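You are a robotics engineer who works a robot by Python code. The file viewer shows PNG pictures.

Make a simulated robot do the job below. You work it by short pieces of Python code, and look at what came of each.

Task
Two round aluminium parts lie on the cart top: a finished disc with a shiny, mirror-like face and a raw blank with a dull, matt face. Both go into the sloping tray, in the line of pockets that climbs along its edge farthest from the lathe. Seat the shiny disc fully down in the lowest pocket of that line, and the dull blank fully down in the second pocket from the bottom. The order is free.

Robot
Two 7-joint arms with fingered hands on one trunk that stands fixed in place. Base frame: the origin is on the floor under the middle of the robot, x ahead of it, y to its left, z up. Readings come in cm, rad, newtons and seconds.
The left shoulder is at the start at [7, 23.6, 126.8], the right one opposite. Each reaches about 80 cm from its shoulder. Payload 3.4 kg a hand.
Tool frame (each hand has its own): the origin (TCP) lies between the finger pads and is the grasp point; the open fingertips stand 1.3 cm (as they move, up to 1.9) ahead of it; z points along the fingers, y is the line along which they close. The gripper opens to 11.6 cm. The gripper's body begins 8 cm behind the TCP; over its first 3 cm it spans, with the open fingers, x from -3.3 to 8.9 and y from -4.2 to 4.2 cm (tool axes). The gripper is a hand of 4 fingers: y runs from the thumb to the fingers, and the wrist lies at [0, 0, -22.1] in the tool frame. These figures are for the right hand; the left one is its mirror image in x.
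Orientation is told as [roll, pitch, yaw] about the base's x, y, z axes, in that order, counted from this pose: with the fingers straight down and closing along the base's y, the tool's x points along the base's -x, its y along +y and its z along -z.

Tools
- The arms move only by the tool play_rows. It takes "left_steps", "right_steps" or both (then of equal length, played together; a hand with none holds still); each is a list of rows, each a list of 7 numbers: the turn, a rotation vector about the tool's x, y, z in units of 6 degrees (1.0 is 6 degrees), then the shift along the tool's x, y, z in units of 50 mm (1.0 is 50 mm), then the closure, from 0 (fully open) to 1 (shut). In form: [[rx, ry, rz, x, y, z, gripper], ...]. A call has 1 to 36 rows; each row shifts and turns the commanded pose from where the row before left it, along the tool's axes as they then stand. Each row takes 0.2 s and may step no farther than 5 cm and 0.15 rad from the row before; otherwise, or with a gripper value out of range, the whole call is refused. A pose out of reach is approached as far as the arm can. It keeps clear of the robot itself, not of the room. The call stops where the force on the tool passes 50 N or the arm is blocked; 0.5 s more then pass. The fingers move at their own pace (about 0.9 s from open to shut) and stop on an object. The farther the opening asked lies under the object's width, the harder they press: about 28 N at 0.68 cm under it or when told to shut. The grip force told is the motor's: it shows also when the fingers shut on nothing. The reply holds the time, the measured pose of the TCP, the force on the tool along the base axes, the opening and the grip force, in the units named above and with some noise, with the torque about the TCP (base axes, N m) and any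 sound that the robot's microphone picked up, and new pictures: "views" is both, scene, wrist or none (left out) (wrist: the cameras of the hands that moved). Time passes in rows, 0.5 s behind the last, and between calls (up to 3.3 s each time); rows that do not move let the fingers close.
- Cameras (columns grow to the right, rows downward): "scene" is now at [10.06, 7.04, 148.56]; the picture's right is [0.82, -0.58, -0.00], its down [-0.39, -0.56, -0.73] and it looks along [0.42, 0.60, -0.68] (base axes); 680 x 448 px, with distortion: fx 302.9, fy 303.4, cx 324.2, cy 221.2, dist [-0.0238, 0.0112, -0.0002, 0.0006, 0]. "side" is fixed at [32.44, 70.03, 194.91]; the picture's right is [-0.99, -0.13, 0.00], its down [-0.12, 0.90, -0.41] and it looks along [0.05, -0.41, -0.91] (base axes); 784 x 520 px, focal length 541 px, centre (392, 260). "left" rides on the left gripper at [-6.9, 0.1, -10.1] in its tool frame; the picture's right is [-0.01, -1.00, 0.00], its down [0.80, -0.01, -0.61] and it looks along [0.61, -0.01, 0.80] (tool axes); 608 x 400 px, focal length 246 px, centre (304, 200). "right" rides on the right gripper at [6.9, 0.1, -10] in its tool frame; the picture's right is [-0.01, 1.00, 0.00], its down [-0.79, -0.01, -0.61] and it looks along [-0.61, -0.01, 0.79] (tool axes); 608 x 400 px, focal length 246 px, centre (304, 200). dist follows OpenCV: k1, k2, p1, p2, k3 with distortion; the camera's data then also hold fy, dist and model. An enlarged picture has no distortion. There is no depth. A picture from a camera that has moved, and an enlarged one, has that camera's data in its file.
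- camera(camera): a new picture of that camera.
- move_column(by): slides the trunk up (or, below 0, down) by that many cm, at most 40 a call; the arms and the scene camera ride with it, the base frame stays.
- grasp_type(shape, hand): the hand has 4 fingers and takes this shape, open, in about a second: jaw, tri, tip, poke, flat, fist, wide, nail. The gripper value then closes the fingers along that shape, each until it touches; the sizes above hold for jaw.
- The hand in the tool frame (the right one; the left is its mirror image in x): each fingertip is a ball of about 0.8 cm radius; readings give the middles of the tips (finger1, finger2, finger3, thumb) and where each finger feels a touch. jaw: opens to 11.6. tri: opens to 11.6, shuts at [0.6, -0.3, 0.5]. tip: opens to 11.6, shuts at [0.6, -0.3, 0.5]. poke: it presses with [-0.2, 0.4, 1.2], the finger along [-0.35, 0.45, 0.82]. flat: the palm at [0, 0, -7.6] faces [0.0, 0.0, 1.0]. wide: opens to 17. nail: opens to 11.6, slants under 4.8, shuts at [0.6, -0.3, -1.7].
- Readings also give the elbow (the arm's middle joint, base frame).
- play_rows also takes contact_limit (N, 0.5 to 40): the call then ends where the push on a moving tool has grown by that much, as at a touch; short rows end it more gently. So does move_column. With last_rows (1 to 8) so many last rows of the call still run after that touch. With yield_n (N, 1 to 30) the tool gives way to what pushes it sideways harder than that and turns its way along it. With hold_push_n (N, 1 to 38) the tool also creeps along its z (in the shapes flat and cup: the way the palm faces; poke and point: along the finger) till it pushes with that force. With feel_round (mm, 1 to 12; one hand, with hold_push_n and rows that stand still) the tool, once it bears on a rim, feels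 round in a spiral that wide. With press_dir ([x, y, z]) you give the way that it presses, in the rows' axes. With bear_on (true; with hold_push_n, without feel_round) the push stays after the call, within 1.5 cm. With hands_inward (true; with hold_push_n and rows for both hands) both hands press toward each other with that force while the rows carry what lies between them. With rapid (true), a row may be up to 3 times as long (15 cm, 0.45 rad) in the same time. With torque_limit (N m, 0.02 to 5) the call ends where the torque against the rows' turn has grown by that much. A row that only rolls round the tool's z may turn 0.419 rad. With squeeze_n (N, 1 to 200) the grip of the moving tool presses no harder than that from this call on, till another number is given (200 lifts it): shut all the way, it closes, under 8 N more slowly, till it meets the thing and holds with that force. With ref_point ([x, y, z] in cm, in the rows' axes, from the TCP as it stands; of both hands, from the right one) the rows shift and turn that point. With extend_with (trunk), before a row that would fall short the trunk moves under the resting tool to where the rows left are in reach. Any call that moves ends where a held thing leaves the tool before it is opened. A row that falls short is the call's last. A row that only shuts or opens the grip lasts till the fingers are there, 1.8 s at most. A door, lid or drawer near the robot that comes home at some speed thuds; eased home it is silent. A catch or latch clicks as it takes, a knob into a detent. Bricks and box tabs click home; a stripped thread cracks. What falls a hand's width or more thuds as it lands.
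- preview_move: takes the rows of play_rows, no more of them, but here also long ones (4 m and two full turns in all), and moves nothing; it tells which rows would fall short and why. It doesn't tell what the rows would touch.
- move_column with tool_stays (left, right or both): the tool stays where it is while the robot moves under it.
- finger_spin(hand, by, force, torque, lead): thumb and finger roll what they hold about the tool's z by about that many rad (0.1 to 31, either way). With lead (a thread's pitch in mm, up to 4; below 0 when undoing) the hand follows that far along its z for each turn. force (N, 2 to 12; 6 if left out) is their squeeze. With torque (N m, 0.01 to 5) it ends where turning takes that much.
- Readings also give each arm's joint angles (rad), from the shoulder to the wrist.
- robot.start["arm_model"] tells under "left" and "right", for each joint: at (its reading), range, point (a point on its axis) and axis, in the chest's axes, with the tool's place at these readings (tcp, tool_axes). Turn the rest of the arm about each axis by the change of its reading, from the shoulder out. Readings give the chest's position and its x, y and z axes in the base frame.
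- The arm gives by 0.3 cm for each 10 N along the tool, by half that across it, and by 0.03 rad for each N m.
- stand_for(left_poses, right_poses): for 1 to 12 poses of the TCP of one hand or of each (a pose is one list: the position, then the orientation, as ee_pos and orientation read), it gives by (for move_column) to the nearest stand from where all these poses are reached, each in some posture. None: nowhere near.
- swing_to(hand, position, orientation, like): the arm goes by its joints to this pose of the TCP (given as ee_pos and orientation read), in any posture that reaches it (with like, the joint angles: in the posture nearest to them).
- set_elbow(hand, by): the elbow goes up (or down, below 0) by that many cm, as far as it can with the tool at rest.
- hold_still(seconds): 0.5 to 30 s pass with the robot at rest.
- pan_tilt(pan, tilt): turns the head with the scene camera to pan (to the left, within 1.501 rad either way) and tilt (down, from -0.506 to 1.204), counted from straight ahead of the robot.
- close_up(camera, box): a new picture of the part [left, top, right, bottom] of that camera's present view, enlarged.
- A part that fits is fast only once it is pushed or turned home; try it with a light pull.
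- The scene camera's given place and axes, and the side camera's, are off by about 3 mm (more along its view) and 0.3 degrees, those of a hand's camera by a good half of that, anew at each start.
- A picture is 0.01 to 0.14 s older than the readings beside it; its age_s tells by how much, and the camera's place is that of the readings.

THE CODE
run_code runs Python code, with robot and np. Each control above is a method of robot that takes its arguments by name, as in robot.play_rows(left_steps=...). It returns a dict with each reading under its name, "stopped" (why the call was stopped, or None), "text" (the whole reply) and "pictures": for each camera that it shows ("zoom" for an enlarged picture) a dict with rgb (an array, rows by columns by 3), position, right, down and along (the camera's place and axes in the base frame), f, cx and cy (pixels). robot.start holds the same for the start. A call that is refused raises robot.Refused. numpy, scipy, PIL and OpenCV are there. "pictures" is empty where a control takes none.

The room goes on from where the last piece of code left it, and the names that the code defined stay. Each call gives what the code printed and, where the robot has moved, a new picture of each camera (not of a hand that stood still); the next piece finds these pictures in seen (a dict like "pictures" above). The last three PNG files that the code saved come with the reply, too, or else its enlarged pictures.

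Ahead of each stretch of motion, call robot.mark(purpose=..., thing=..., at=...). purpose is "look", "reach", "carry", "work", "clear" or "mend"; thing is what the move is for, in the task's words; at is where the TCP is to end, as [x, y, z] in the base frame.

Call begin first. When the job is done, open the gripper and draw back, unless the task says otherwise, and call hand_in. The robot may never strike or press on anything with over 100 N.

Request:
begin()

```text
The code runs in /workdir/runs/start0.
time_s: 0.0
left_ee_pos: [27.33, 36.2, 126.58]
left_orientation: [-0.001, 0.0, 0.0]
left_ft_force: [0.4, 0.4, 0.1]
left_moment: [0.01, 0.0, 0.01]
left_gripper_width: 11.56
left_gripper_force: 0.0
left_shape: jaw
left_fingertips: [[-1.93, 6.63, 0.49], [1.89, 6.62, 0.58], [1.96, -6.55, 0.54], [-1.92, -6.62, 0.54]]
left_joint angles: [0.723, 1.895, -0.028, 2.166, -0.92, 1.979, -0.963]
left_elbow: [3.43, 49.43, 135.0]
right_ee_pos: [40.6, 7.35, 131.5]
right_orientation: [-0.001, 0.003, 0.001]
right_ft_force: [-0.2, 0.4, 0.3]
right_moment: [0.01, -0.01, -0.03]
right_gripper_width: 11.59
right_gripper_force: 0.0
right_shape: jaw
right_fingertips: [[1.92, 6.69, 0.54], [-1.87, 6.6, 0.48], [-1.92, -6.69, 0.52], [1.85, -6.61, 0.52]]
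right_joint angles: [2.225, -0.065, -1.531, 1.061, -0.979, 1.864, 2.801]
right_elbow: [28.17, -19.11, 143.25]
trunk travel left (down, up): [-77.5, 16.5]
chest position: [0.19, 0.25, 126.78]
chest axes: [[1.0, 0.0, -0.0018], [0.0, 1.0, -0.0017], [0.0018, 0.0017, 1.0]]
head pan, tilt: [0.956, 0.749]
at 0 s; pictures: scene, right, left, side
```

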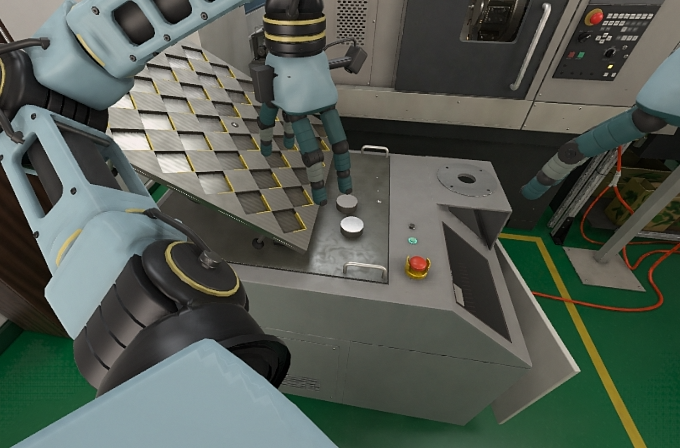

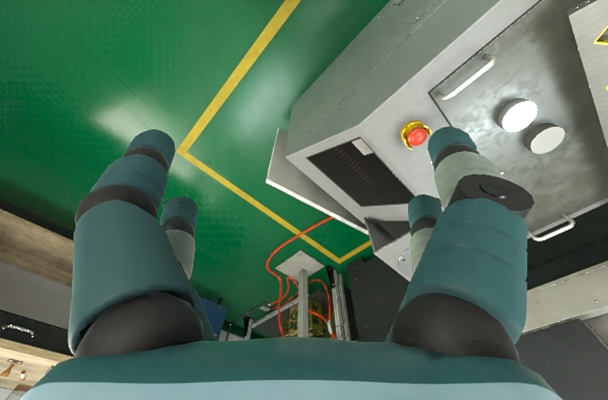

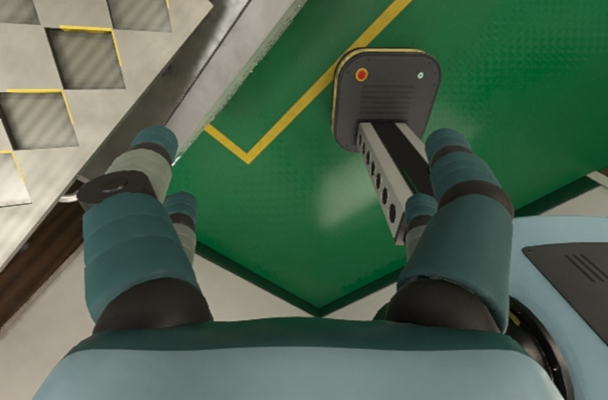

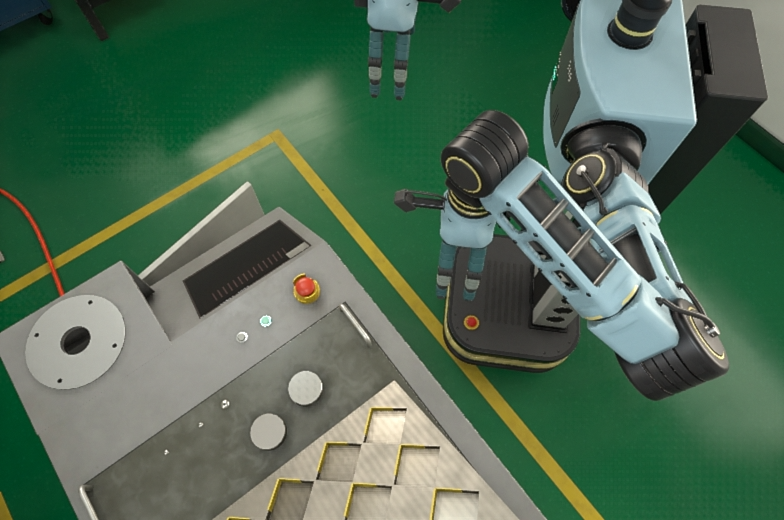

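```python
import numpy as np, cv2, json
from PIL import Image
S=robot.start
print(S.keys())
for k,v in S['pictures'].items():
    print(k,{a:(b if a!='rgb' else b.shape) for a,b in v.items()})
print(json.dumps(S['arm_model'],default=lambda o: np.asarray(o).tolist()))
z1=robot.close_up(camera='scene',box=[200,130,400,290])
z2=robot.close_up(camera='side',box=[220,340,490,520])
for i,z in enumerate([z1,z2]):
    p=z['pictures']['zoom']; print({a:(b if a!='rgb' else b.shape) for a,b in p.items()})
    Image.fromarray(p['rgb']).save(f'z{i}.png')
```

```text
dict_keys(['stopped', 'text', 'time_s', 'left_ee_pos', 'left_orientation', 'left_ft_force', 'left_moment', 'left_gripper_width', 'left_gripper_force', 'left_shape', 'left_fingertips', 'left_joint angles', 'left_elbow', 'right_ee_pos', 'right_orientation', 'right_ft_force', 'right_moment', 'right_gripper_width', 'right_gripper_force', 'right_shape', 'right_fingertips', 'right_joint angles', 'right_elbow', 'trunk travel left (down, up)', 'chest position', 'chest axes', 'head pan, tilt', 'pictures', 'arm_model'])
scene {'position': array([ 10.06,   7.04, 148.56]), 'right': array([ 8.169e-01, -5.768e-01, -5.000e-04]), 'down': array([-0.394 , -0.5574, -0.7308]), 'along': array([ 0.4213,  0.5972, -0.6825]), 'f': 302.9, 'cx': 324.2, 'cy': 221.2, 'fy': 303.4, 'dist': array([-0.0238,  0.0112, -0.0002,  0.0006,  0.    ]), 'model': 'radial', 'age_s': 0.104, 'rgb': (448, 680, 3)}
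right {'position': array([ 33.57,   7.46, 141.53]), 'right': array([ 0.0088,  1.    , -0.0018]), 'down': array([ 0.7959, -0.0058,  0.6054]), 'along': array([ 0.6054, -0.0068, -0.7959]), 'f': 245.8, 'cx': 304.0, 'cy': 200.0, 'age_s': 0.123, 'rgb': (400, 608, 3)}
left {'position': array([ 34.13,  36.13, 136.64]), 'right': array([ 0.0082, -1.    ,  0.0017]), 'down': array([-0.795 , -0.0055,  0.6066]), 'along': array([-0.6066, -0.0064, -0.795 ]), 'f': 245.8, 'cx': 304.0, 'cy': 200.0, 'age_s': 0.125, 'rgb': (400, 608, 3)}
side {'position': array([ 32.44,  70.03, 194.91]), 'right': array([-0.9911, -0.1328,  0.    ]), 'down': array([-0.121 ,  0.9029, -0.4124]), 'along': array([ 0.0548, -0.4088, -0.911 ]), 'f': 541.2, 'cx': 392.0, 'cy': 260.0, 'age_s': 0.105, 'rgb': (520, 784, 3)}
{"left": {"at": [0.72204, 1.89508, -0.02793, 2.16543, -0.91979, 1.97851, -0.96412], "range": [[-1.15192, 2.96706], [-0.40143, 2.56563], [-2.56563, 2.56563], [0.03491, 2.51327], [-2.86234, 2.86234], [-2.00713, 2.00713], [-3.00197, 3.00197]], "point": [[6.77, 16.7, 0.05], [6.77, 23.39, 0.06], [5.04, 31.16, 2.03], [3.2, 49.32, 8.48], [11.24, 46.49, 13.94], [26.78, 35.67, 22.14], [26.8, 35.69, 16.64]], "axis": [[0.0, -1.0, -0.0017], [0.7492, -0.0012, 0.6623], [0.2111, -0.9474, -0.2404], [0.6066, 0.3198, -0.7279], [-0.7532, 0.5243, -0.3973], [0.5701, 0.8216, 0.0035], [-0.0027, -0.0024, 1.0]], "slides": [false, false, false, false, false, false, false], "tcp": [26.84, 35.73, 0.0], "tool_axes": [[-1.0, -0.0001, -0.0027], [-0.0001, 1.0, 0.0024], [0.0027, 0.0024, -1.0]]}, "right": {"at": [2.22477, -0.06458, -1.53065, 1.06064, -0.97948, 1.86436, 2.80038], "range": [[-1.15192, 2.96706], [-0.40143, 2.56563], [-2.56563, 2.56563], [0.03491, 2.51327], [-2.86234, 2.86234], [-2.00713, 2.00713], [-3.00197, 3.00197]], "point":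 [[6.77, -17.14, -0.01], [6.77, -23.83, -0.02], [13.26, -23.31, 4.97], [28.19, -19.24, 16.61], [33.38, -11.72, 20.98], [39.99, 6.88, 27.01], [40.0, 6.89, 21.51]], "axis": [[0.0, -1.0, -0.0017], [0.6098, 0.0014, -0.7926], [0.7909, 0.0634, 0.6086], [-0.6072, -0.0414, 0.7934], [0.3203, 0.9011, 0.2922], [-0.9422, 0.3352, -0.001], [0.002, 0.0025, -1.0]], "slides": [false, false, false, false, false, false, false], "tcp": [40.03, 6.93, 4.86], "tool_axes": [[-1.0, 0.0006, -0.002], [0.0006, 1.0, 0.0025], [0.002, 0.0025, -1.0]]}}
{'position': array([ 10.06,   7.04, 148.56]), 'right': array([ 8.169e-01, -5.768e-01, -5.000e-04]), 'down': array([-0.394 , -0.5574, -0.7308]), 'along': array([ 0.4213,  0.5972, -0.6825]), 'f': 846.8, 'cx': 408.5, 'cy': 255.9, 'age_s': 0.104, 'rgb': (449, 680, 3)}
{'position': array([ 32.44,  70.03, 194.91]), 'right': array([-0.9911, -0.1328,  0.    ]), 'down': array([-0.121 ,  0.9029, -0.4124]), 'along': array([ 0.0548, -0.4088, -0.911 ]), 'f': 1563.4, 'cx': 498.9, 'cy': -231.1, 'age_s': 0.105, 'rgb': (520, 784, 3)}
at 0 s; pictures: z0.png, z1.png
```

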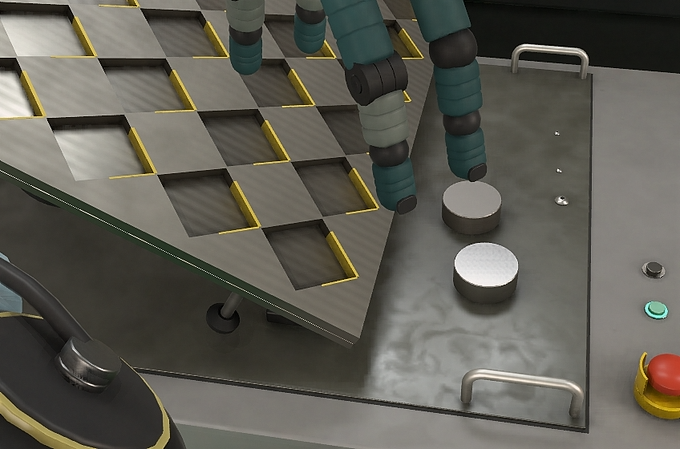

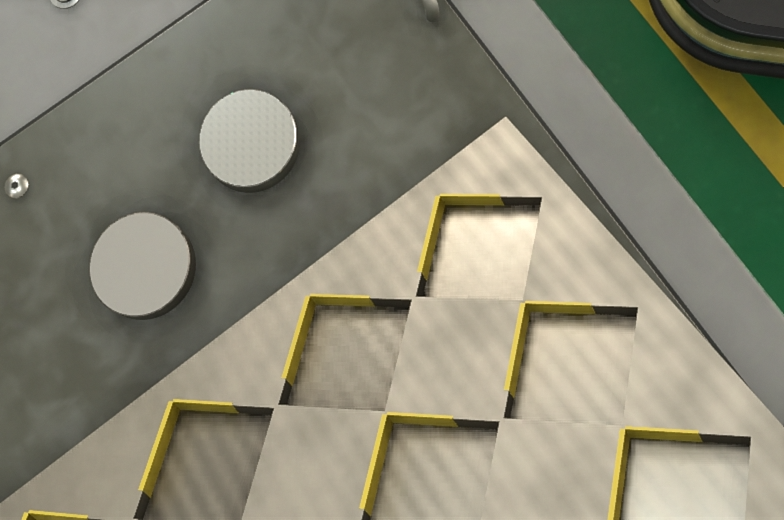

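```python
Z={}
def zoom(name,cam,box,save=True):
    p=robot.close_up(camera=cam,box=box)['pictures']['zoom']; Z[name]=p
    if save: Image.fromarray(p['rgb']).save(name+'.png')
    return p
zoom('sc_d','scene',[305,180,395,250])
zoom('sd_d','side',[230,360,350,460])
zoom('r_d','right',[480,85,590,165])
```

```text
at 0 s; pictures: sc_d.png, sd_d.png, r_d.png
```

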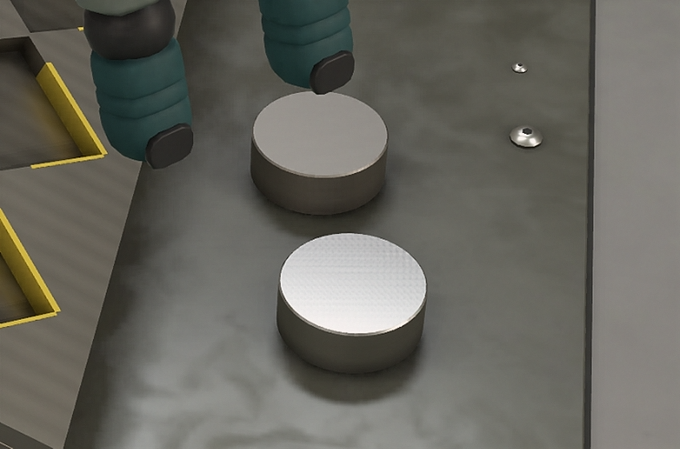

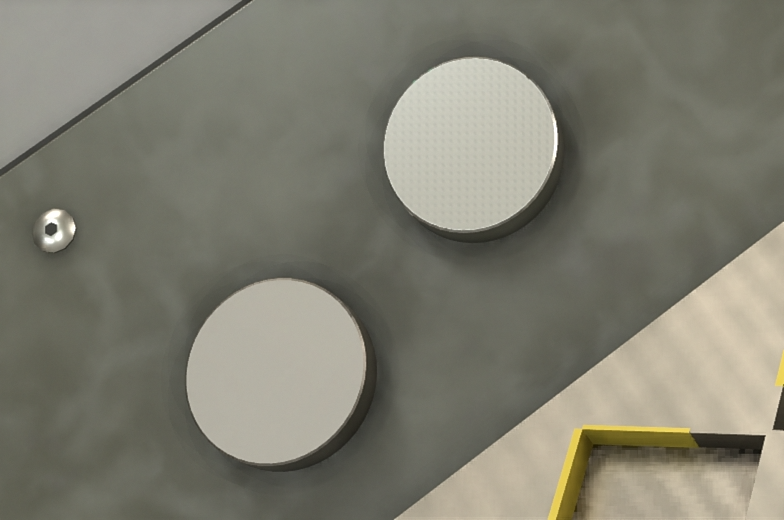

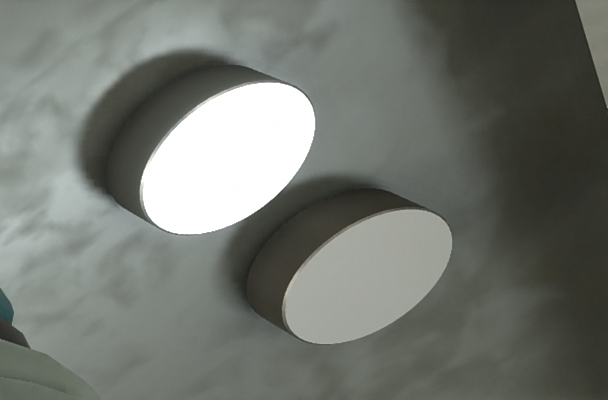

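```python
zoom('sc_p','scene',[215,170,335,255])
zoom('sd_p','side',[340,375,490,520])
zoom('l_p','left',[0,0,230,220])
```

```text
at 0 s; pictures: sc_p.png, sd_p.png, l_p.png
```

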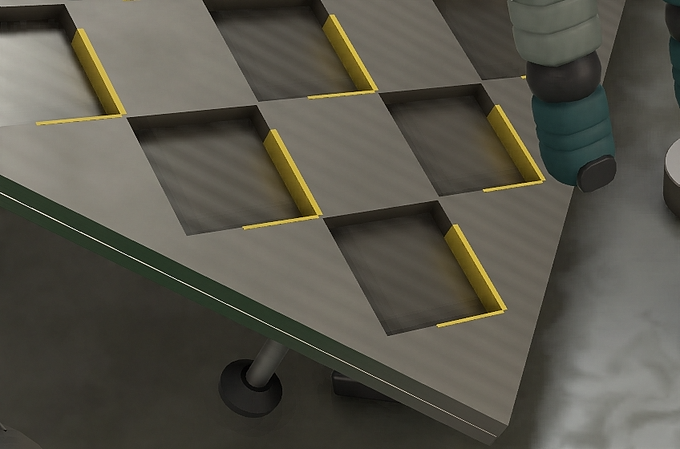

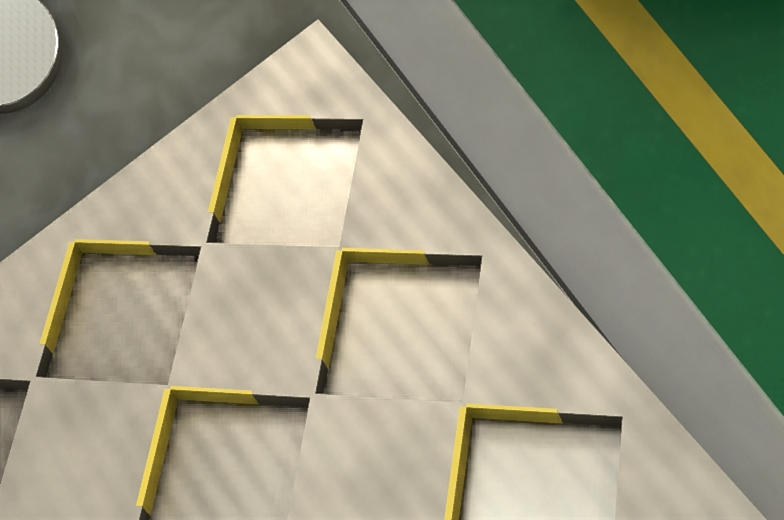

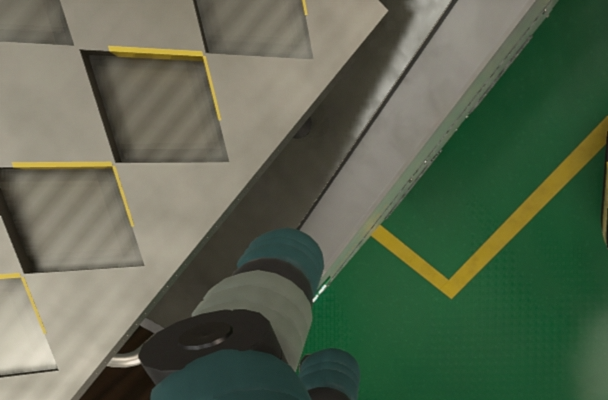

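```python
def ray(p,u,v):
    if 'dist' in p:
        K=np.array([[p['f'],0,p['cx']],[0,p['fy'],p['cy']],[0,0,1.]])
        x,y=cv2.undistortPoints(np.array([[[u,v]]],float),K,np.array(p['dist'])).ravel()
    else:
        x=(u-p['cx'])/p['f']; y=(v-p['cy'])/p['f']
    d=np.array(p['along'])+x*np.array(p['right'])+y*np.array(p['down'])
    return np.array(p['position'],float), d/np.linalg.norm(d)
def proj(p,X):
    X=np.atleast_2d(X)-np.array(p['position'])
    z=X@p['along']; x=X@p['right']/z; y=X@p['down']/z
    if 'dist' in p:
        k1,k2,p1,p2,k3=p['dist']; r2=x*x+y*y; f=1+k1*r2+k2*r2**2
        xd=x*f+2*p1*x*y+p2*(r2+2*x*x); yd=y*f+p1*(r2+2*y*y)+2*p2*x*y
        return np.c_[xd*p['f']+p['cx'],yd*p['fy']+p['cy']]
    return np.c_[x*p['f']+p['cx'],y*p['f']+p['cy']]
def tri(obs):
    A=np.zeros((3,3));b=np.zeros(3);R=[]
    for p,u,v in obs:
        o,d=ray(Z[p] if isinstance(p,str) else p,u,v); M=np.eye(3)-np.outer(d,d);A+=M;b+=M@o;R.append((M,o))
    X=np.linalg.solve(A,b)
    return X,[round(float(np.linalg.norm(M@(X-o))),2) for M,o in R]
np.set_printoptions(precision=3,suppress=True)
print('shiny',tri([('sc_d',353,283),('sd_d',471,144.5),('r_d',228,158)]))
print('dull',tri([('sc_d',320,134),('sd_d',277,372),('r_d',368,276)]))
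print('screw',tri([('sc_d',527,131),('sd_d',51,229)]))
P={}
P['corner']=tri([('sc_p',509,425),('sd_p',318,19),('l_p',388,10)])
P['1low']=tri([('sc_p',507,311),('sd_p',234,117)])
P['1near']=tri([('sc_p',388,335),('sd_p',363,119),('l_p',312,58)])
P['1far']=tri([('sc_p',439,200),('sd_p',206,243)])
P['1up']=tri([('sc_p',324,218),('sd_p',337,246),('l_p',208,53)])
P['2low']=tri([('sc_p',322,217),('sd_p',341,249),('l_p',206,54)])
P['2near']=tri([('sc_p',187,235),('sd_p',482,255),('l_p',229,161)])
P['2far']=tri([('sc_p',257,105),('sd_p',315,394),('l_p',80,49)])
P['2up']=tri([('sc_p',127,118),('sd_p',463,401),('l_p',115,162)])
P['3low']=tri([('sc_p',125,116),('sd_p',465,405),('l_p',113,163)])
P['3near']=tri([('sd_p',623,416),('l_p',144,265)])
for k,v in P.items(): print(k,v)
```

```text
shiny (array([51.334, 52.054, 90.61 ]), [0.2, 0.26, 0.35])
dull (array([56.561, 60.882, 90.596]), [0.18, 0.29, 0.31])
screw (array([66.433, 56.932, 89.03 ]), [0.2, 0.2])
corner (array([34.731, 48.841, 93.541]), [0.28, 0.13, 0.32])
1low (array([38.252, 54.634, 94.426]), [0.12, 0.12])
1near (array([31.804, 54.137, 96.701]), [0.32, 0.1, 0.31])
1far (array([38.526, 61.057, 96.874]), [0.16, 0.16])
1up (array([32.232, 60.432, 98.92 ]), [0.42, 0.19, 0.42])
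2low (array([32.126, 60.539, 98.967]), [0.37, 0.11, 0.4])
2near (array([ 25.677,  60.232, 101.421]), [0.41, 0.11, 0.37])
2far (array([ 32.445,  67.072, 101.341]), [0.43, 0.14, 0.39])
2up (array([ 26.074,  66.6  , 103.707]), [0.42, 0.11, 0.36])
3low (array([ 26.012,  66.741, 103.751]), [0.4, 0.08, 0.36])
3near (array([ 19.556,  66.347, 105.719]), [0.01, 0.01])
at 0 s; pictures: none, as the robot has not moved
```

```python
zoom('sc_p1','scene',[265,200,315,236])
zoom('sc_p2','scene',[230,183,280,219])
zoom('sd_p1','side',[355,398,425,452])
zoom('sd_p2','side',[385,435,455,495],save=False)
for k in Z: print(k,Z[k]['f'],Z[k]['rgb'].shape)
```

```text
sc_d 1943.1 (449, 680, 3)
sd_d 2814.1 (520, 784, 3)
r_d 1229.2 (400, 608, 3)
sc_p 1596.9 (449, 680, 3)
sd_p 1940.8 (520, 784, 3)
l_p 447.0 (400, 608, 3)
sc_p1 3771.4 (449, 680, 3)
sc_p2 3771.4 (449, 680, 3)
sd_p1 5211.3 (520, 784, 3)
sd_p2 4690.2 (520, 784, 3)
at 0 s; pictures: sc_p1.png, sc_p2.png, sd_p1.png
```

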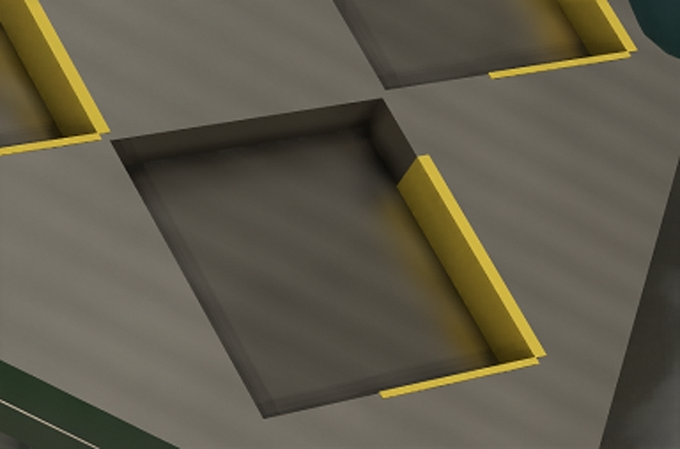

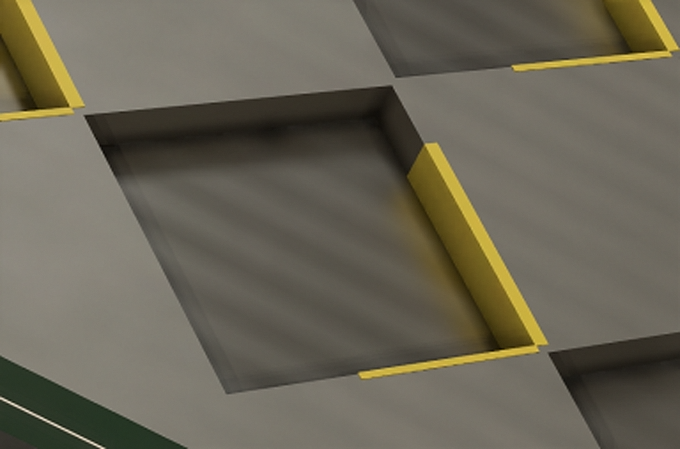

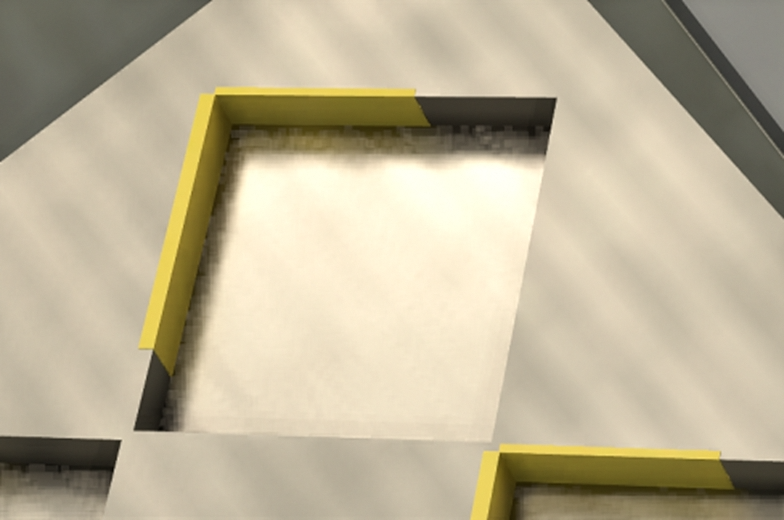

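```python
Image.fromarray(Z['sd_p2']['rgb']).save('sd_p2.png')
zoom('l_p2','left',[20,10,150,100])
zoom('r_t','right',[540,0,608,110])
```

```text
at 0 s; pictures: sd_p2.png, l_p2.png, r_t.png
```

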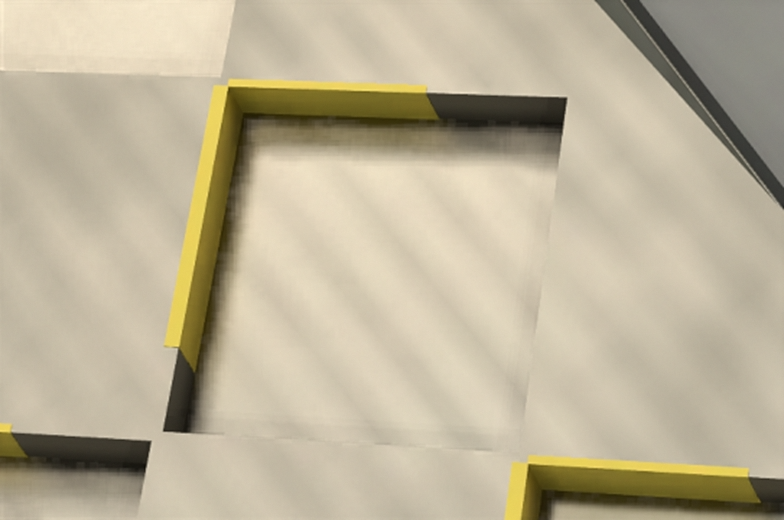

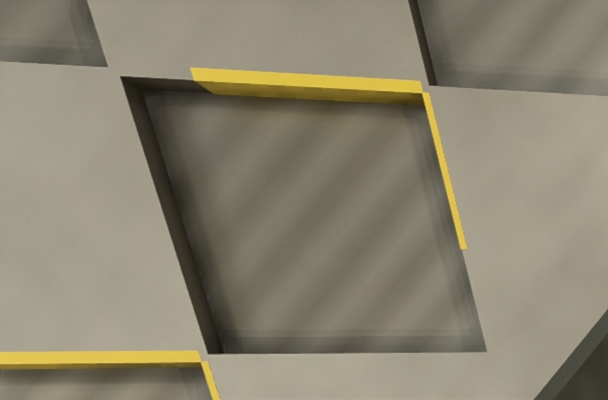

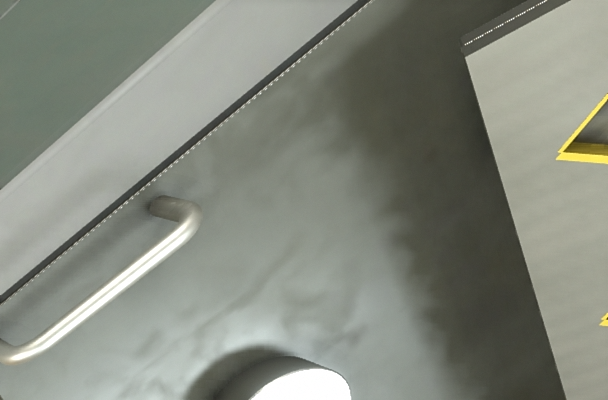

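```python
from scipy.optimize import least_squares
from scipy.spatial.transform import Rotation as Rot
from scipy.ndimage import map_coordinates, gaussian_filter
camof=lambda n:{'sc':'scene','sd':'side','r':'right','l':'left'}[n.split('_')[0]]
cams=['scene','side','right','left']
def adj(p,e):
    q=dict(p); R=Rot.from_rotvec(e[3:]).as_matrix()
    q['position']=np.array(p['position'])+e[:3]
    for k in('right','down','along'): q[k]=R@np.array(p[k])
    return q
def tray_axes(yaw,tilt):
    Uh=np.array([np.cos(yaw),np.sin(yaw),0]); U=Uh*np.cos(tilt)+np.array([0,0,np.sin(tilt)])
    V=np.array([np.sin(yaw),-np.cos(yaw),0]); return U,V,np.cross(V,U)
obsT=[('sc_p1',0,'low',535,357),('sc_p1',0,'near',264,418),('sc_p1',0,'far',383,98),('sc_p1',0,'up',110,141),('sc_p1',1,'low',99,133),
('sc_p2',1,'low',536,346),('sc_p2',1,'near',227,394),('sc_p2',1,'far',392,86),('sc_p2',1,'up',84,115),('sc_p2',2,'low',72,107),('sc_p2',0,'up',548,352),
('sd_p1',0,'low',215,95),('sd_p1',0,'near',557,98),('sd_p1',0,'far',134,430),('sd_p1',0,'up',493,442),('sd_p1',1,'low',499,452),('sd_p1',0,'lowF',231,125),
('sd_p2',1,'low',228,87),('sd_p2',1,'near',567,97),('sd_p2',1,'far',163,432),('sd_p2',1,'up',523,451),('sd_p2',2,'low',527,464),('sd_p2',0,'up',221,77),('sd_p2',1,'lowF',244,115),
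('l_p2',1,'low',423,93),('l_p2',1,'near',487,351),('l_p2',1,'far',120,76),('l_p2',1,'up',208,354),('l_p2',0,'up',430,85),('l_p2',2,'low',201,362),('l_p2',1,'farF',144,92),
('l_p',2,'near',144,265),('l_p',0,'near',312,58),('sd_p',2,'near',623,416),('r_t',0,'low',562,152)]
obsF={'corner':[('sc_p',509,425),('sd_p',318,19),('l_p',388,10),('r_t',466,56)],'screw':[('sc_d',527,131),('sd_d',51,229)]}
def pocket_pt(t,k,name):
    U,V,N=tray_axes(t[3],t[4]); h=t[5]/2**.5; c=t[:3]+k*t[6]*U
    if name.endswith('F'): c=c-N*t[7]; name=name[:-1]
    return c+h*{'low':-U,'up':U,'near':-V,'far':V,'c':0*U}[name]
def edge_pts(name,c_px,thr=3):
    pass
def circ(c,r,n=72):
    a=np.linspace(0,2*np.pi,n,endpoint=False); return np.array(c)+r*np.c_[np.cos(a),np.sin(a),0*a]
# hand-picked extreme points on top faces -> refine by gradient
def refine(name,ell,w=6):
    g=gaussian_filter(Z[name]['rgb'].astype(float).mean(2),0.8)
    (cx,cy),(A,B),ang=ell; out=[]
    for a in np.linspace(0,2*np.pi,72,endpoint=False):
        R=np.array([[np.cos(np.radians(ang)),-np.sin(np.radians(ang))],[np.sin(np.radians(ang)),np.cos(np.radians(ang))]])
        p=np.array([cx,cy])+R@[A/2*np.cos(a),B/2*np.sin(a)]; n=R@[np.cos(a)/A,np.sin(a)/B]; n/=np.linalg.norm(n)
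        s=np.arange(-w,w+.01,.25); v=map_coordinates(g,[(p[1]+s*n[1]),(p[0]+s*n[0])],order=1); d=-np.gradient(v)
        i=d.argmax()
        if d[i]>0.8: out.append(p+s[i]*n)
    return np.array(out)
E={}
init={('sc_d',0):[(280,285),(353,234),(426,285),(353,333),(300,250),(405,320),(300,318)],('sc_d',1):[(253,134),(320,92),(387,134),(320,176),(272,163),(368,163)],
('sd_d',0):[(384,148),(474,57),(557,140),(468,232),(410,85),(532,205)],('sd_d',1):[(186,380),(283,278),(367,362),(270,465),(215,305),(340,432)],
('r_d',0):[(142,195),(270,82),(315,122),(190,234),(185,118),(275,198)],('r_d',1):[(285,312),(412,209),(452,242),(328,344),(330,240),(415,311)]}
for (n,i),pts in init.items():
    ell=cv2.fitEllipse(np.array(pts,np.float32))
    for it in range(2):
        e=refine(n,ell,6 if it==0 else 3); ell=cv2.fitEllipse(e.astype(np.float32))
    E[(n,i)]=e; print(n,i,len(e),np.round(np.r_[ell[0],ell[1],ell[2]],1))
def unpack(x): return x[:24].reshape(4,6),x[24:32],x[32:40].reshape(2,4),x[40:46].reshape(2,3)
def res(x):
    ce,t,D,F=unpack(x); r=[]
    C={n:adj(Z[n],ce[cams.index(camof(n))]) for n in Z}
    for i in range(4):
        s=1 if i<2 else .55
        r+=list(ce[i,:3]/(0.25*s))+list(ce[i,3:]/(np.radians(.22)*s))
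    for n,k,nm,u,v in obsT: r+=list((proj(C[n],pocket_pt(t,k,nm))[0]-[u,v])/ (1.5))
    for j,(k,o) in enumerate(obsF.items()):
        for n,u,v in o: r+=list((proj(C[n],F[j])[0]-[u,v])/1.5)
    for (n,i),e in E.items():
        for u,v in e:
            o,d=ray(C[n],u+0,v+0); X=o+d*(D[i,2]-o[2])/d[2]
            r.append((np.linalg.norm(X[:2]-D[i,:2])-D[i,3])/0.1)
    return np.array(r)
x0=np.r_[np.zeros(24),35.2,57.6,96.7,np.radians(135),np.radians(29),6.8,9.9,1.2,51.3,52,90.6,3.3,56.5,60.9,90.6,3.3,34.7,48.8,93.5,66.4,56.9,89]
sol=least_squares(res,x0,loss='soft_l1'); ce,T,D,F=unpack(sol.x)
print(ce[:,:3],np.degrees(ce[:,3:])); print('tray',T,np.degrees(T[3:5])); print(D);print(F)
r=res(sol.x); print(r[24:24+2*len(obsT)+12].reshape(-1,2).T*1.5)
J=sol.jac; print('sd',np.sqrt(np.diag(np.linalg.inv(J.T@J)))[24:])
```

```text
sc_d 0 72 [353.2 283.4 100.4 146.8  96.5]
sc_d 1 72 [320.1 134.2  86.4 134.1  94.1]
sd_d 0 72 [469.7 143.6 167.  178.2  47.6]
sd_d 1 72 [275.1 370.7 172.  190.4  36.4]
r_d 0 72 [227.7 157.8 119.  198.2  53.2]
r_d 1 72 [367.  276.1 104.  189.6  57.6]
[[-0.235 -0.144 -0.21 ]
 [-0.028 -0.016 -0.016]
 [ 0.348  0.098 -0.047]
 [-0.078 -0.039  0.138]] [[-0.237 -0.081 -0.333]
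 [-0.12   0.09   0.11 ]
 [-0.26  -0.059 -0.039]
 [ 0.033  0.008  0.018]]
tray [35.129 57.318 96.384  2.357  0.508  6.822  9.923  1.089] [135.033  29.084]
[[51.559 51.687 90.322  3.161]
 [56.825 60.517 90.247  3.172]]
[[34.677 48.627 93.215]
 [66.67  56.566 88.323]]
[[-0.311 -0.147 -0.695  0.683 -0.769 -0.369  0.605  0.061  0.985 -0.261
   0.083 -0.435 -0.833 -0.427 -2.183  0.314  1.68   0.513  0.59   0.544
  -3.098  1.921 -0.134  0.171 -0.056  0.28  -0.415  0.06  -0.961  0.907
  -0.384  0.686  1.536 -0.181 -0.172 -0.838  0.108  0.154 -0.144 -0.264
  -0.15 ]
 [ 0.339  0.452 -1.279 -0.996  0.621 -0.079  0.461 -1.57  -0.069  1.142
   0.304 -0.1   -0.099  0.133 -0.277  0.391  0.791 -0.528  0.715 -0.988
   1.3   -0.376 -0.129 -0.958 -0.402  0.853 -0.037  0.316  0.175 -0.189
  -1.207  1.003  1.109  0.515 -0.145 -0.125 -0.244  0.374  0.677  0.071
  -0.146]]
sd [0.161 0.181 0.322 0.002 0.003 0.032 0.046 0.042 0.193 0.178 0.368 0.016
 0.208 0.205 0.378 0.016 0.167 0.17  0.345 0.25  0.206 0.413]
at 0 s; pictures: none, as the robot has not moved
```

```python
C={n:adj(Z[n],ce[cams.index(camof(n))]) for n in Z}
def overlay(p,curves,sc=1):
    im=cv2.resize(np.ascontiguousarray(p['rgb']),None,fx=sc,fy=sc,interpolation=cv2.INTER_CUBIC)
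    for pts,col in curves:
        for u,v in proj(p,pts):
            cv2.circle(im,(int(round((u+.5)*sc-.5)),int(round((v+.5)*sc-.5))),1,col,-1)
    return im
for n in ['sc_d','r_d']:
    cur=[]
    for i in range(2):
        cur+=[(circ(D[i,:3]-[0,0,.06],3.22),(255,0,0)),(circ(D[i,:3]-[0,0,2.5],3.22),(0,255,0))]
    Image.fromarray(overlay(C[n],cur,2)).save('o_'+n+'.png')
```

```text
at 0 s; pictures: o_sc_d.png, o_r_d.png
```

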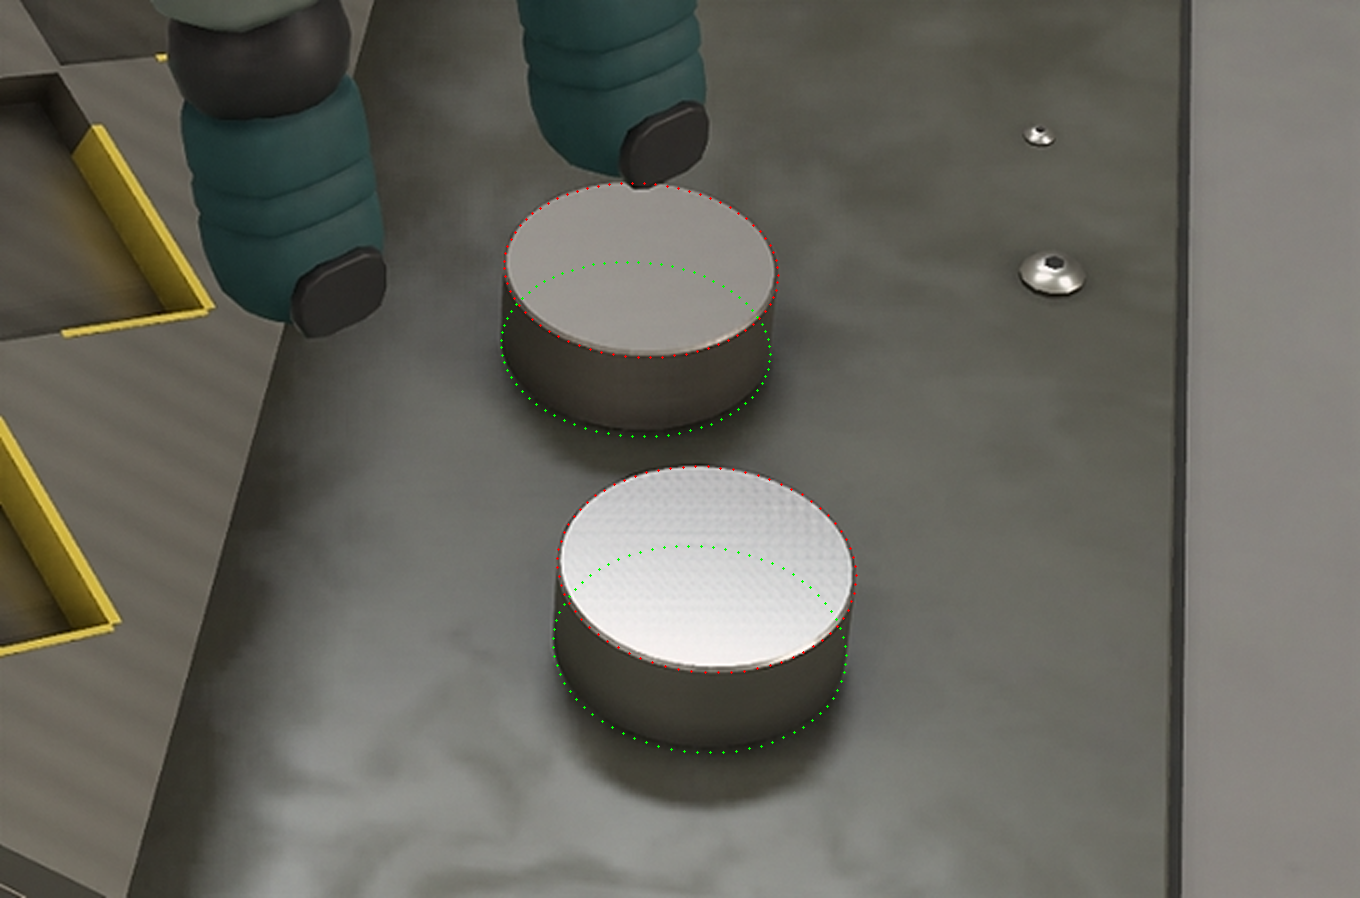

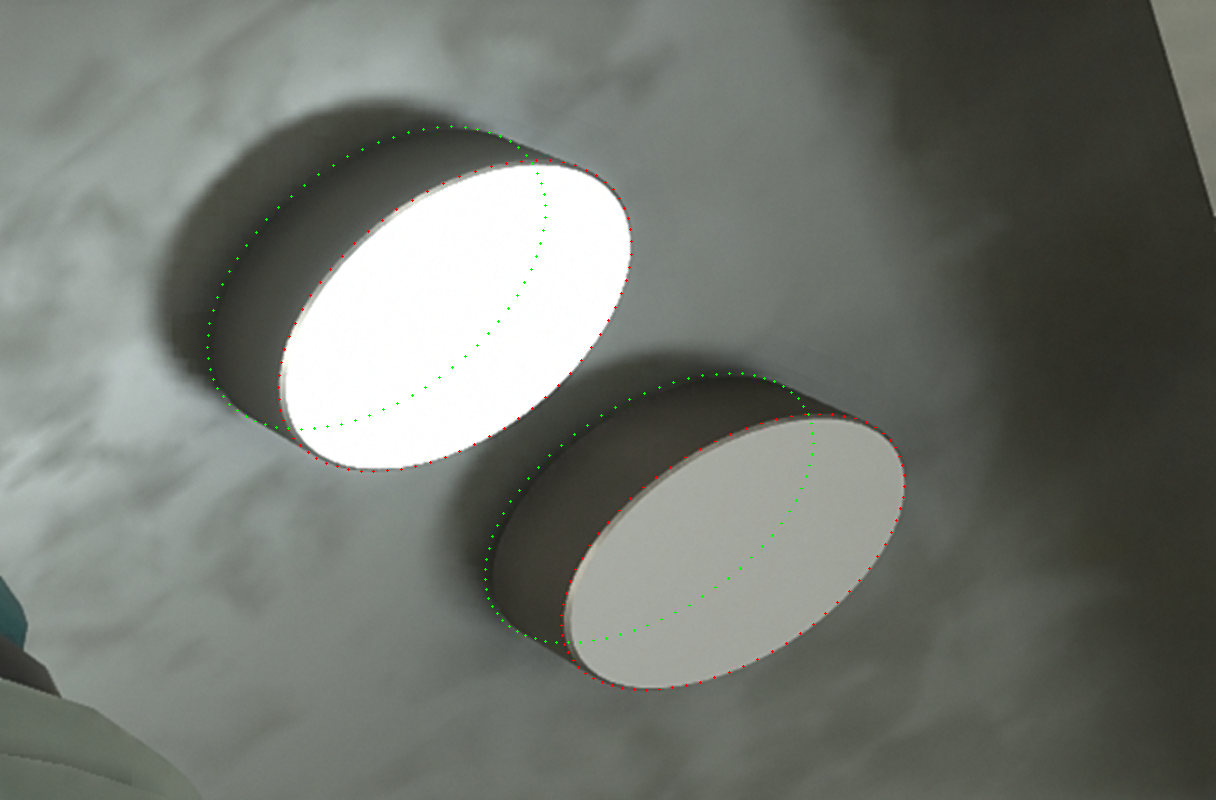

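```python
AM=S['arm_model']['left']; q0=np.array(AM['at']); RNG=np.array(AM['range']); PT=np.array(AM['point']); AX=np.array(AM['axis']); AX/=np.linalg.norm(AX,axis=1)[:,None]
CH=np.array(S['chest position']); CA=np.array(S['chest axes'])
def fk(q,dz=0,full=False):
    R=np.eye(3); t=np.zeros(3); pts=[]
    for i in range(7):
        pts.append(R@PT[i]+t)
        Ri=Rot.from_rotvec(AX[i]*(q[i]-q0[i])).as_matrix()
        t=R@(PT[i]-Ri@PT[i])+t; R=R@Ri
    p=R@np.array(AM['tcp'])+t; Rt=R@np.array(AM['tool_axes']).T
    W=lambda x: CH+CA.T@x+[0,0,dz]
    if full: return W(p),CA.T@Rt,np.array([W(x) for x in pts])
    return W(p),CA.T@Rt
p,R,pts=fk(q0,full=True); print(p,R,pts,sep='\n')
for e in [0.035,0.1,0.2,0.3,0.4,0.6,0.8,1.0]:
    q=q0.copy(); q[3]=e; _,_,pts=fk(q,full=True); print(e,np.linalg.norm(pts[5]-pts[1]))
R0=np.diag([-1.,1,-1])
def R_of(o): return Rot.from_euler('xyz',o).as_matrix()@R0
def o_of(R): return Rot.from_matrix(R@R0.T).as_euler('xyz')
for nm,i in(('shiny',0),('dull',1)):
    for yaw in [-90,-45,0,45,90]:
        r=robot.stand_for(left_poses=[[D[i,0],D[i,1],90.8,0,0,np.radians(yaw)]]); print(nm,yaw,r['text'])
```

```text
[ 27.03   35.98  126.671]
[[-1.    -0.     0.001]
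 [-0.     1.     0.001]
 [-0.001  0.001 -1.   ]]
[[  6.96   16.95  126.789]
 [  6.96   23.64  126.788]
 [  5.234  31.413 128.748]
 [  3.405  49.584 135.17 ]
 [ 11.455  46.764 140.621]
 [ 27.01   35.958 148.811]
 [ 27.02   35.968 143.311]]
0.035 57.78019698555842
0.1 57.90349252921466
0.2 57.974054707592416
0.3 57.90009601456302
0.4 57.68180264367835
0.6 56.81477380875712
0.8 55.381703235570406
1.0 53.39703983164349
shiny -90 by: -10.0
shiny -45 by: -10.0
shiny 0 by: -10.0
shiny 45 by: -10.0
shiny 90 by: -10.0
dull -90 by: None
dull -45 by: None
dull 0 by: None
dull 45 by: None
dull 90 by: None
at 0 s; pictures: scene, side
```

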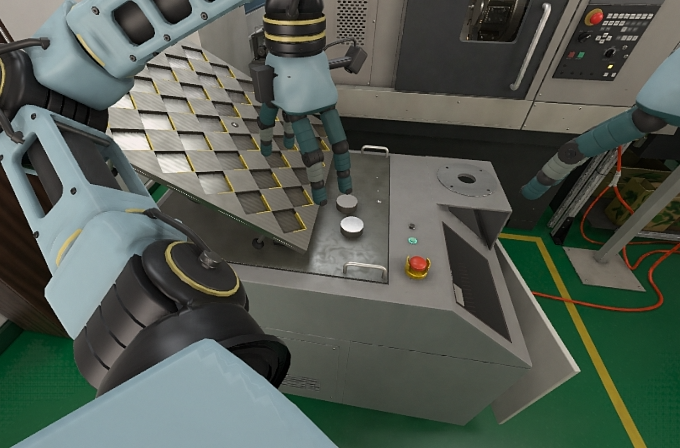

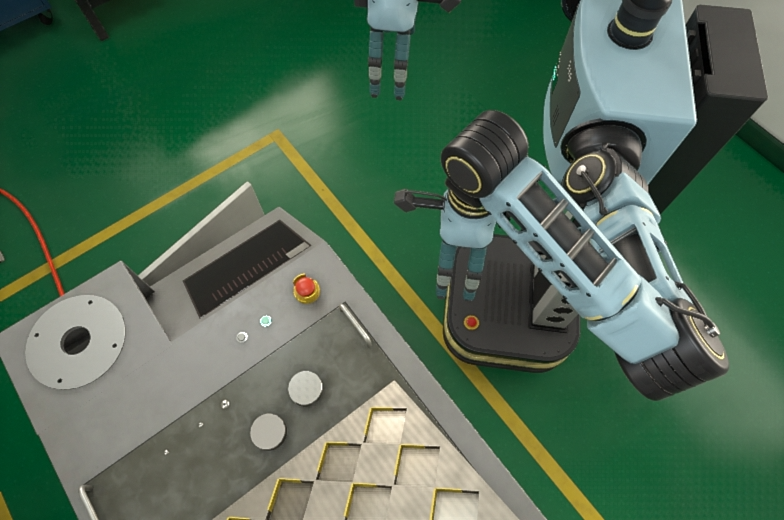

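```python
U,V,N=tray_axes(T[3],T[4]); print(U,V,N)
Rz=lambda a:Rot.from_euler('z',a,degrees=True).as_matrix()
Ry=lambda a:Rot.from_euler('y',a,degrees=True).as_matrix()
Rtray=Rot.from_rotvec(V*T[4]).as_matrix(); print(Rtray@[0,0,1])
def Rgrip(yaw,lean): return Rz(yaw)@Ry(-lean)@R0
print(Rgrip(36,18)[:,2])
pose=lambda p,R:[float(x) for x in list(p)+list(o_of(R))]
for lean in [10,12,13,14,15,16,18,20,24]:
    print(lean,robot.stand_for(left_poses=[pose([D[1,0],D[1,1],90.6],Rgrip(37,lean))])['text'])
for lean in [14,16,18,20]:
    ps=[pose([D[0,0],D[0,1],90.6],Rgrip(45,0)),pose([D[1,0],D[1,1],90.6],Rgrip(37,lean)),pose([D[1,0]-1,D[1,1]-1,97],Rgrip(37,lean)),
    pose(pocket_pt(T,0,'c')+2*N,Rtray@Rgrip(45,0)),pose(pocket_pt(T,0,'c')+7*N,Rtray@Rgrip(45,0)),pose(pocket_pt(T,1,'c')+2*N,Rtray@Rgrip(37,lean)),pose(pocket_pt(T,1,'c')+7*N,Rtray@Rgrip(37,lean))]
    print('all',lean,robot.stand_for(left_poses=ps)['text'])
zoom('sc_h','scene',[230,10,390,210])
zoom('sd_h','side',[380,170,540,310])
```

```text
[-0.618  0.618  0.486] [0.707 0.708 0.   ] [ 0.344 -0.344  0.874]
[ 0.344 -0.344  0.874]
[ 0.25   0.182 -0.951]
10 by: None
12 by: None
13 by: None
14 by: None
15 by: None
16 by: None
18 by: None
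20 by: -10.0
24 by: -10.0
all 14 by: None
all 16 by: None
all 18 by: None
all 20 by: -10.0
at 0 s; pictures: scene, side, sc_h.png, sd_h.png
```

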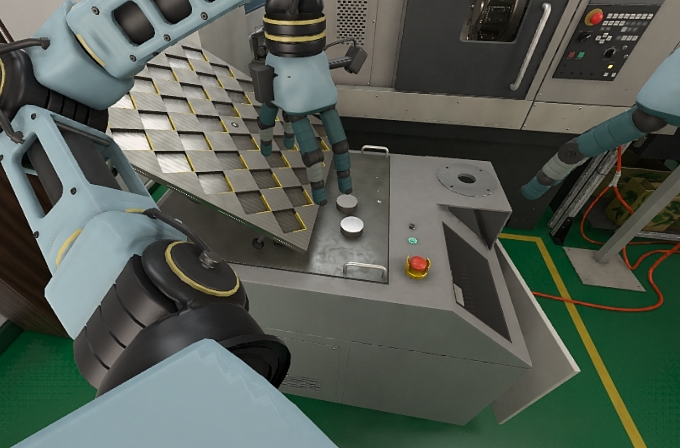

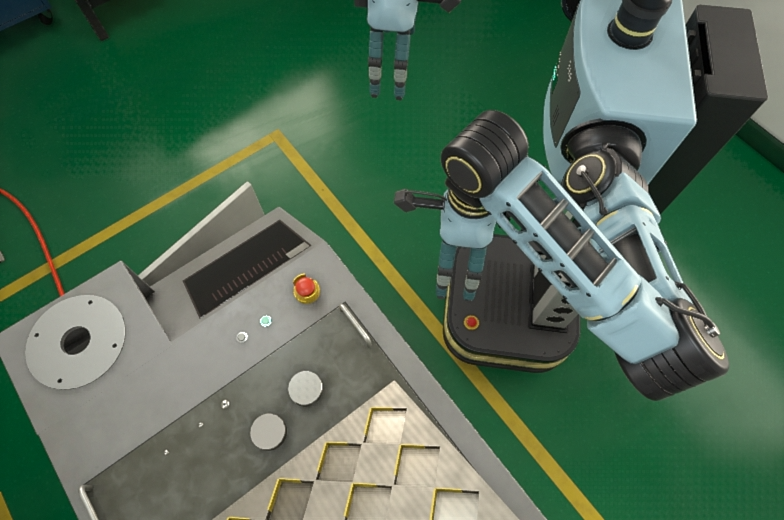

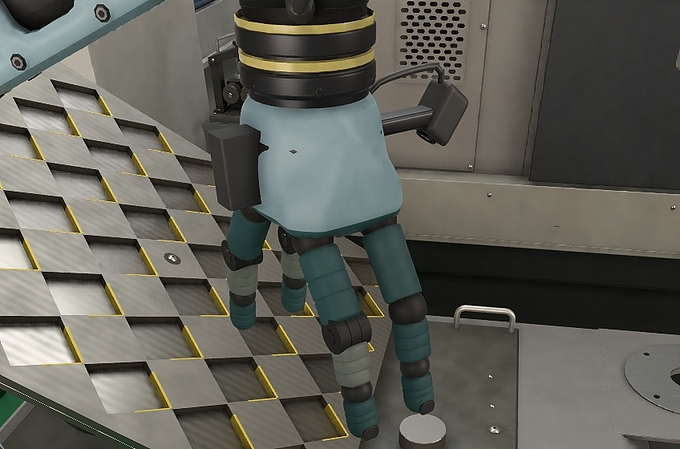

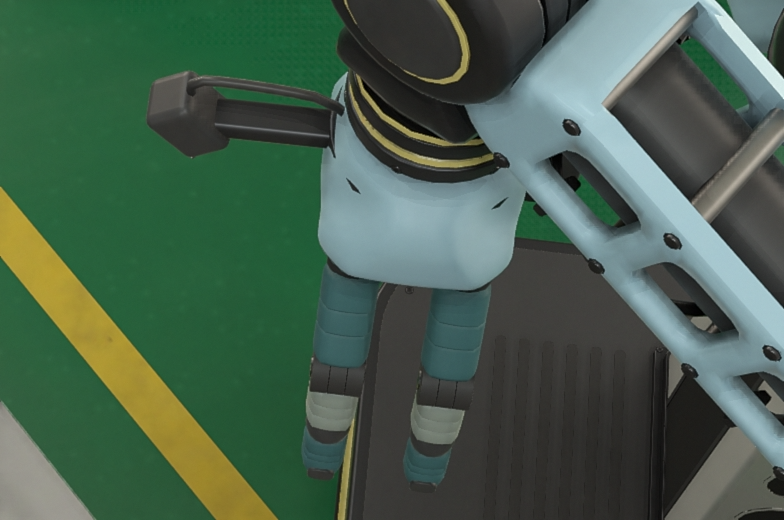

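```python
from scipy.spatial.transform import Slerp
from scipy.interpolate import CubicSpline
def cur(r): return np.array(r['left_ee_pos'],float),R_of(r['left_orientation'])
def to_rows(p,R,poses):
    rows=[]
    for q,Q,g in poses:
        d=R.T@(q-p)/5; w=np.degrees(Rot.from_matrix(R.T@Q).as_rotvec())/6
        rows.append([float(x) for x in list(w)+list(d)+[g]]); p,R=q,Q
    return rows
def bez(Pc,s):
    Pc=[np.array(x,float) for x in Pc]
    while len(Pc)>1: Pc=[(1-s)*a+s*b for a,b in zip(Pc[:-1],Pc[1:])]
    return Pc[0]
sm=lambda x:(lambda y:y*y*(3-2*y))(np.clip(x,0,1))
def path(Pc,Ra,Rb,ga,gb,n,rot=(0,1),gr=(0,1)):
    ss=np.linspace(0,1,400); pts=np.array([bez(Pc,s) for s in ss]); L=np.r_[0,np.cumsum(np.linalg.norm(np.diff(pts,axis=0),axis=1))]
    sl=Slerp([0,1],Rot.from_matrix([Ra,Rb])); out=[]
    for i in range(1,n+1):
        t=i/n; e=0.75*sm(t)+0.25*t
        q=np.array([np.interp(e*L[-1],L,pts[:,k]) for k in range(3)])
        a=np.clip((t-rot[0])/(rot[1]-rot[0]),0,1); a=0.6*sm(a)+0.4*a
        out.append((q,sl(a).as_matrix(),float(ga+(gb-ga)*np.clip((t-gr[0])/(gr[1]-gr[0]),0,1))))
    return out
def chk(rows):
    a=np.array(rows); print('rows',len(a),'max step cm',np.linalg.norm(a[:,3:6],axis=1).max()*5,'max turn rad',np.radians(np.linalg.norm(a[:,:3],axis=1).max()*6))
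def show(r):
    for k in r:
        if k.startswith('left') or k in('stopped','time_s','chest position'): print(k,r[k])
    if 'sound' in r['text'] : print(r['text'])
hov1=np.array([D[0,0],D[0,1],97.0])
robot.mark(purpose='reach',thing='shiny disc',at=[float(x) for x in hov1])
r=robot.move_column(by=-12); print(r['text'])
p,R=cur(r); Rs=Rgrip(45,0)
ps=path([p,p+(hov1-p)*[.6,.6,.25],hov1+[0,0,6],hov1],R,Rs,0,0.27,13,rot=(0,.9),gr=(.2,.8))
rows=to_rows(p,R,ps); chk(rows)
print(robot.preview_move(left_steps=rows)['text'])
```

```text
time_s: 2.2
left_ee_pos: [27.22, 36.12, 114.69]
left_orientation: [-0.001, 0.0, 0.0]
left_ft_force: [-0.5, 0.0, 0.8]
left_moment: [0.02, -0.02, 0.02]
left_gripper_width: 11.56
left_gripper_force: 0.0
left_shape: jaw
left_fingertips: [[-1.93, 6.63, 0.49], [1.89, 6.62, 0.58], [1.96, -6.55, 0.54], [-1.92, -6.62, 0.54]]
left_joint angles: [0.723, 1.895, -0.03, 2.166, -0.92, 1.979, -0.963]
left_elbow: [3.44, 49.5, 123.22]
right_ee_pos: [40.46, 7.25, 119.64]
right_orientation: [-0.001, 0.003, 0.001]
right_ft_force: [0.2, -0.1, 0.0]
right_moment: [0.0, 0.03, 0.04]
right_gripper_width: 11.59
right_gripper_force: 0.1
right_shape: jaw
right_fingertips: [[1.92, 6.69, 0.54], [-1.87, 6.6, 0.48], [-1.92, -6.69, 0.52], [1.85, -6.61, 0.52]]
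right_joint angles: [2.224, -0.066, -1.531, 1.059, -0.979, 1.866, 2.8]
right_elbow: [28.29, -19.07, 131.43]
trunk travel left (down, up): [-65.5, 28.5]
chest position: [0.28, 0.25, 114.84]
chest axes: [[1.0, 0.0, -0.0017], [0.0, 1.0, -0.0017], [0.0017, 0.0017, 1.0]]
head pan, tilt: [0.956, 0.749]
rows 13 max step cm 3.737852335933745 max turn rad 0.08690315818110778
every row is in reach
left fingertips at the last pose, as now bent (base frame): [[48.2, 57.6, 96.5], [45.5, 54.9, 96.5], [54.8, 45.6, 96.5], [57.5, 48.3, 96.5]]
at 2 s; pictures: scene, right, left, side
```

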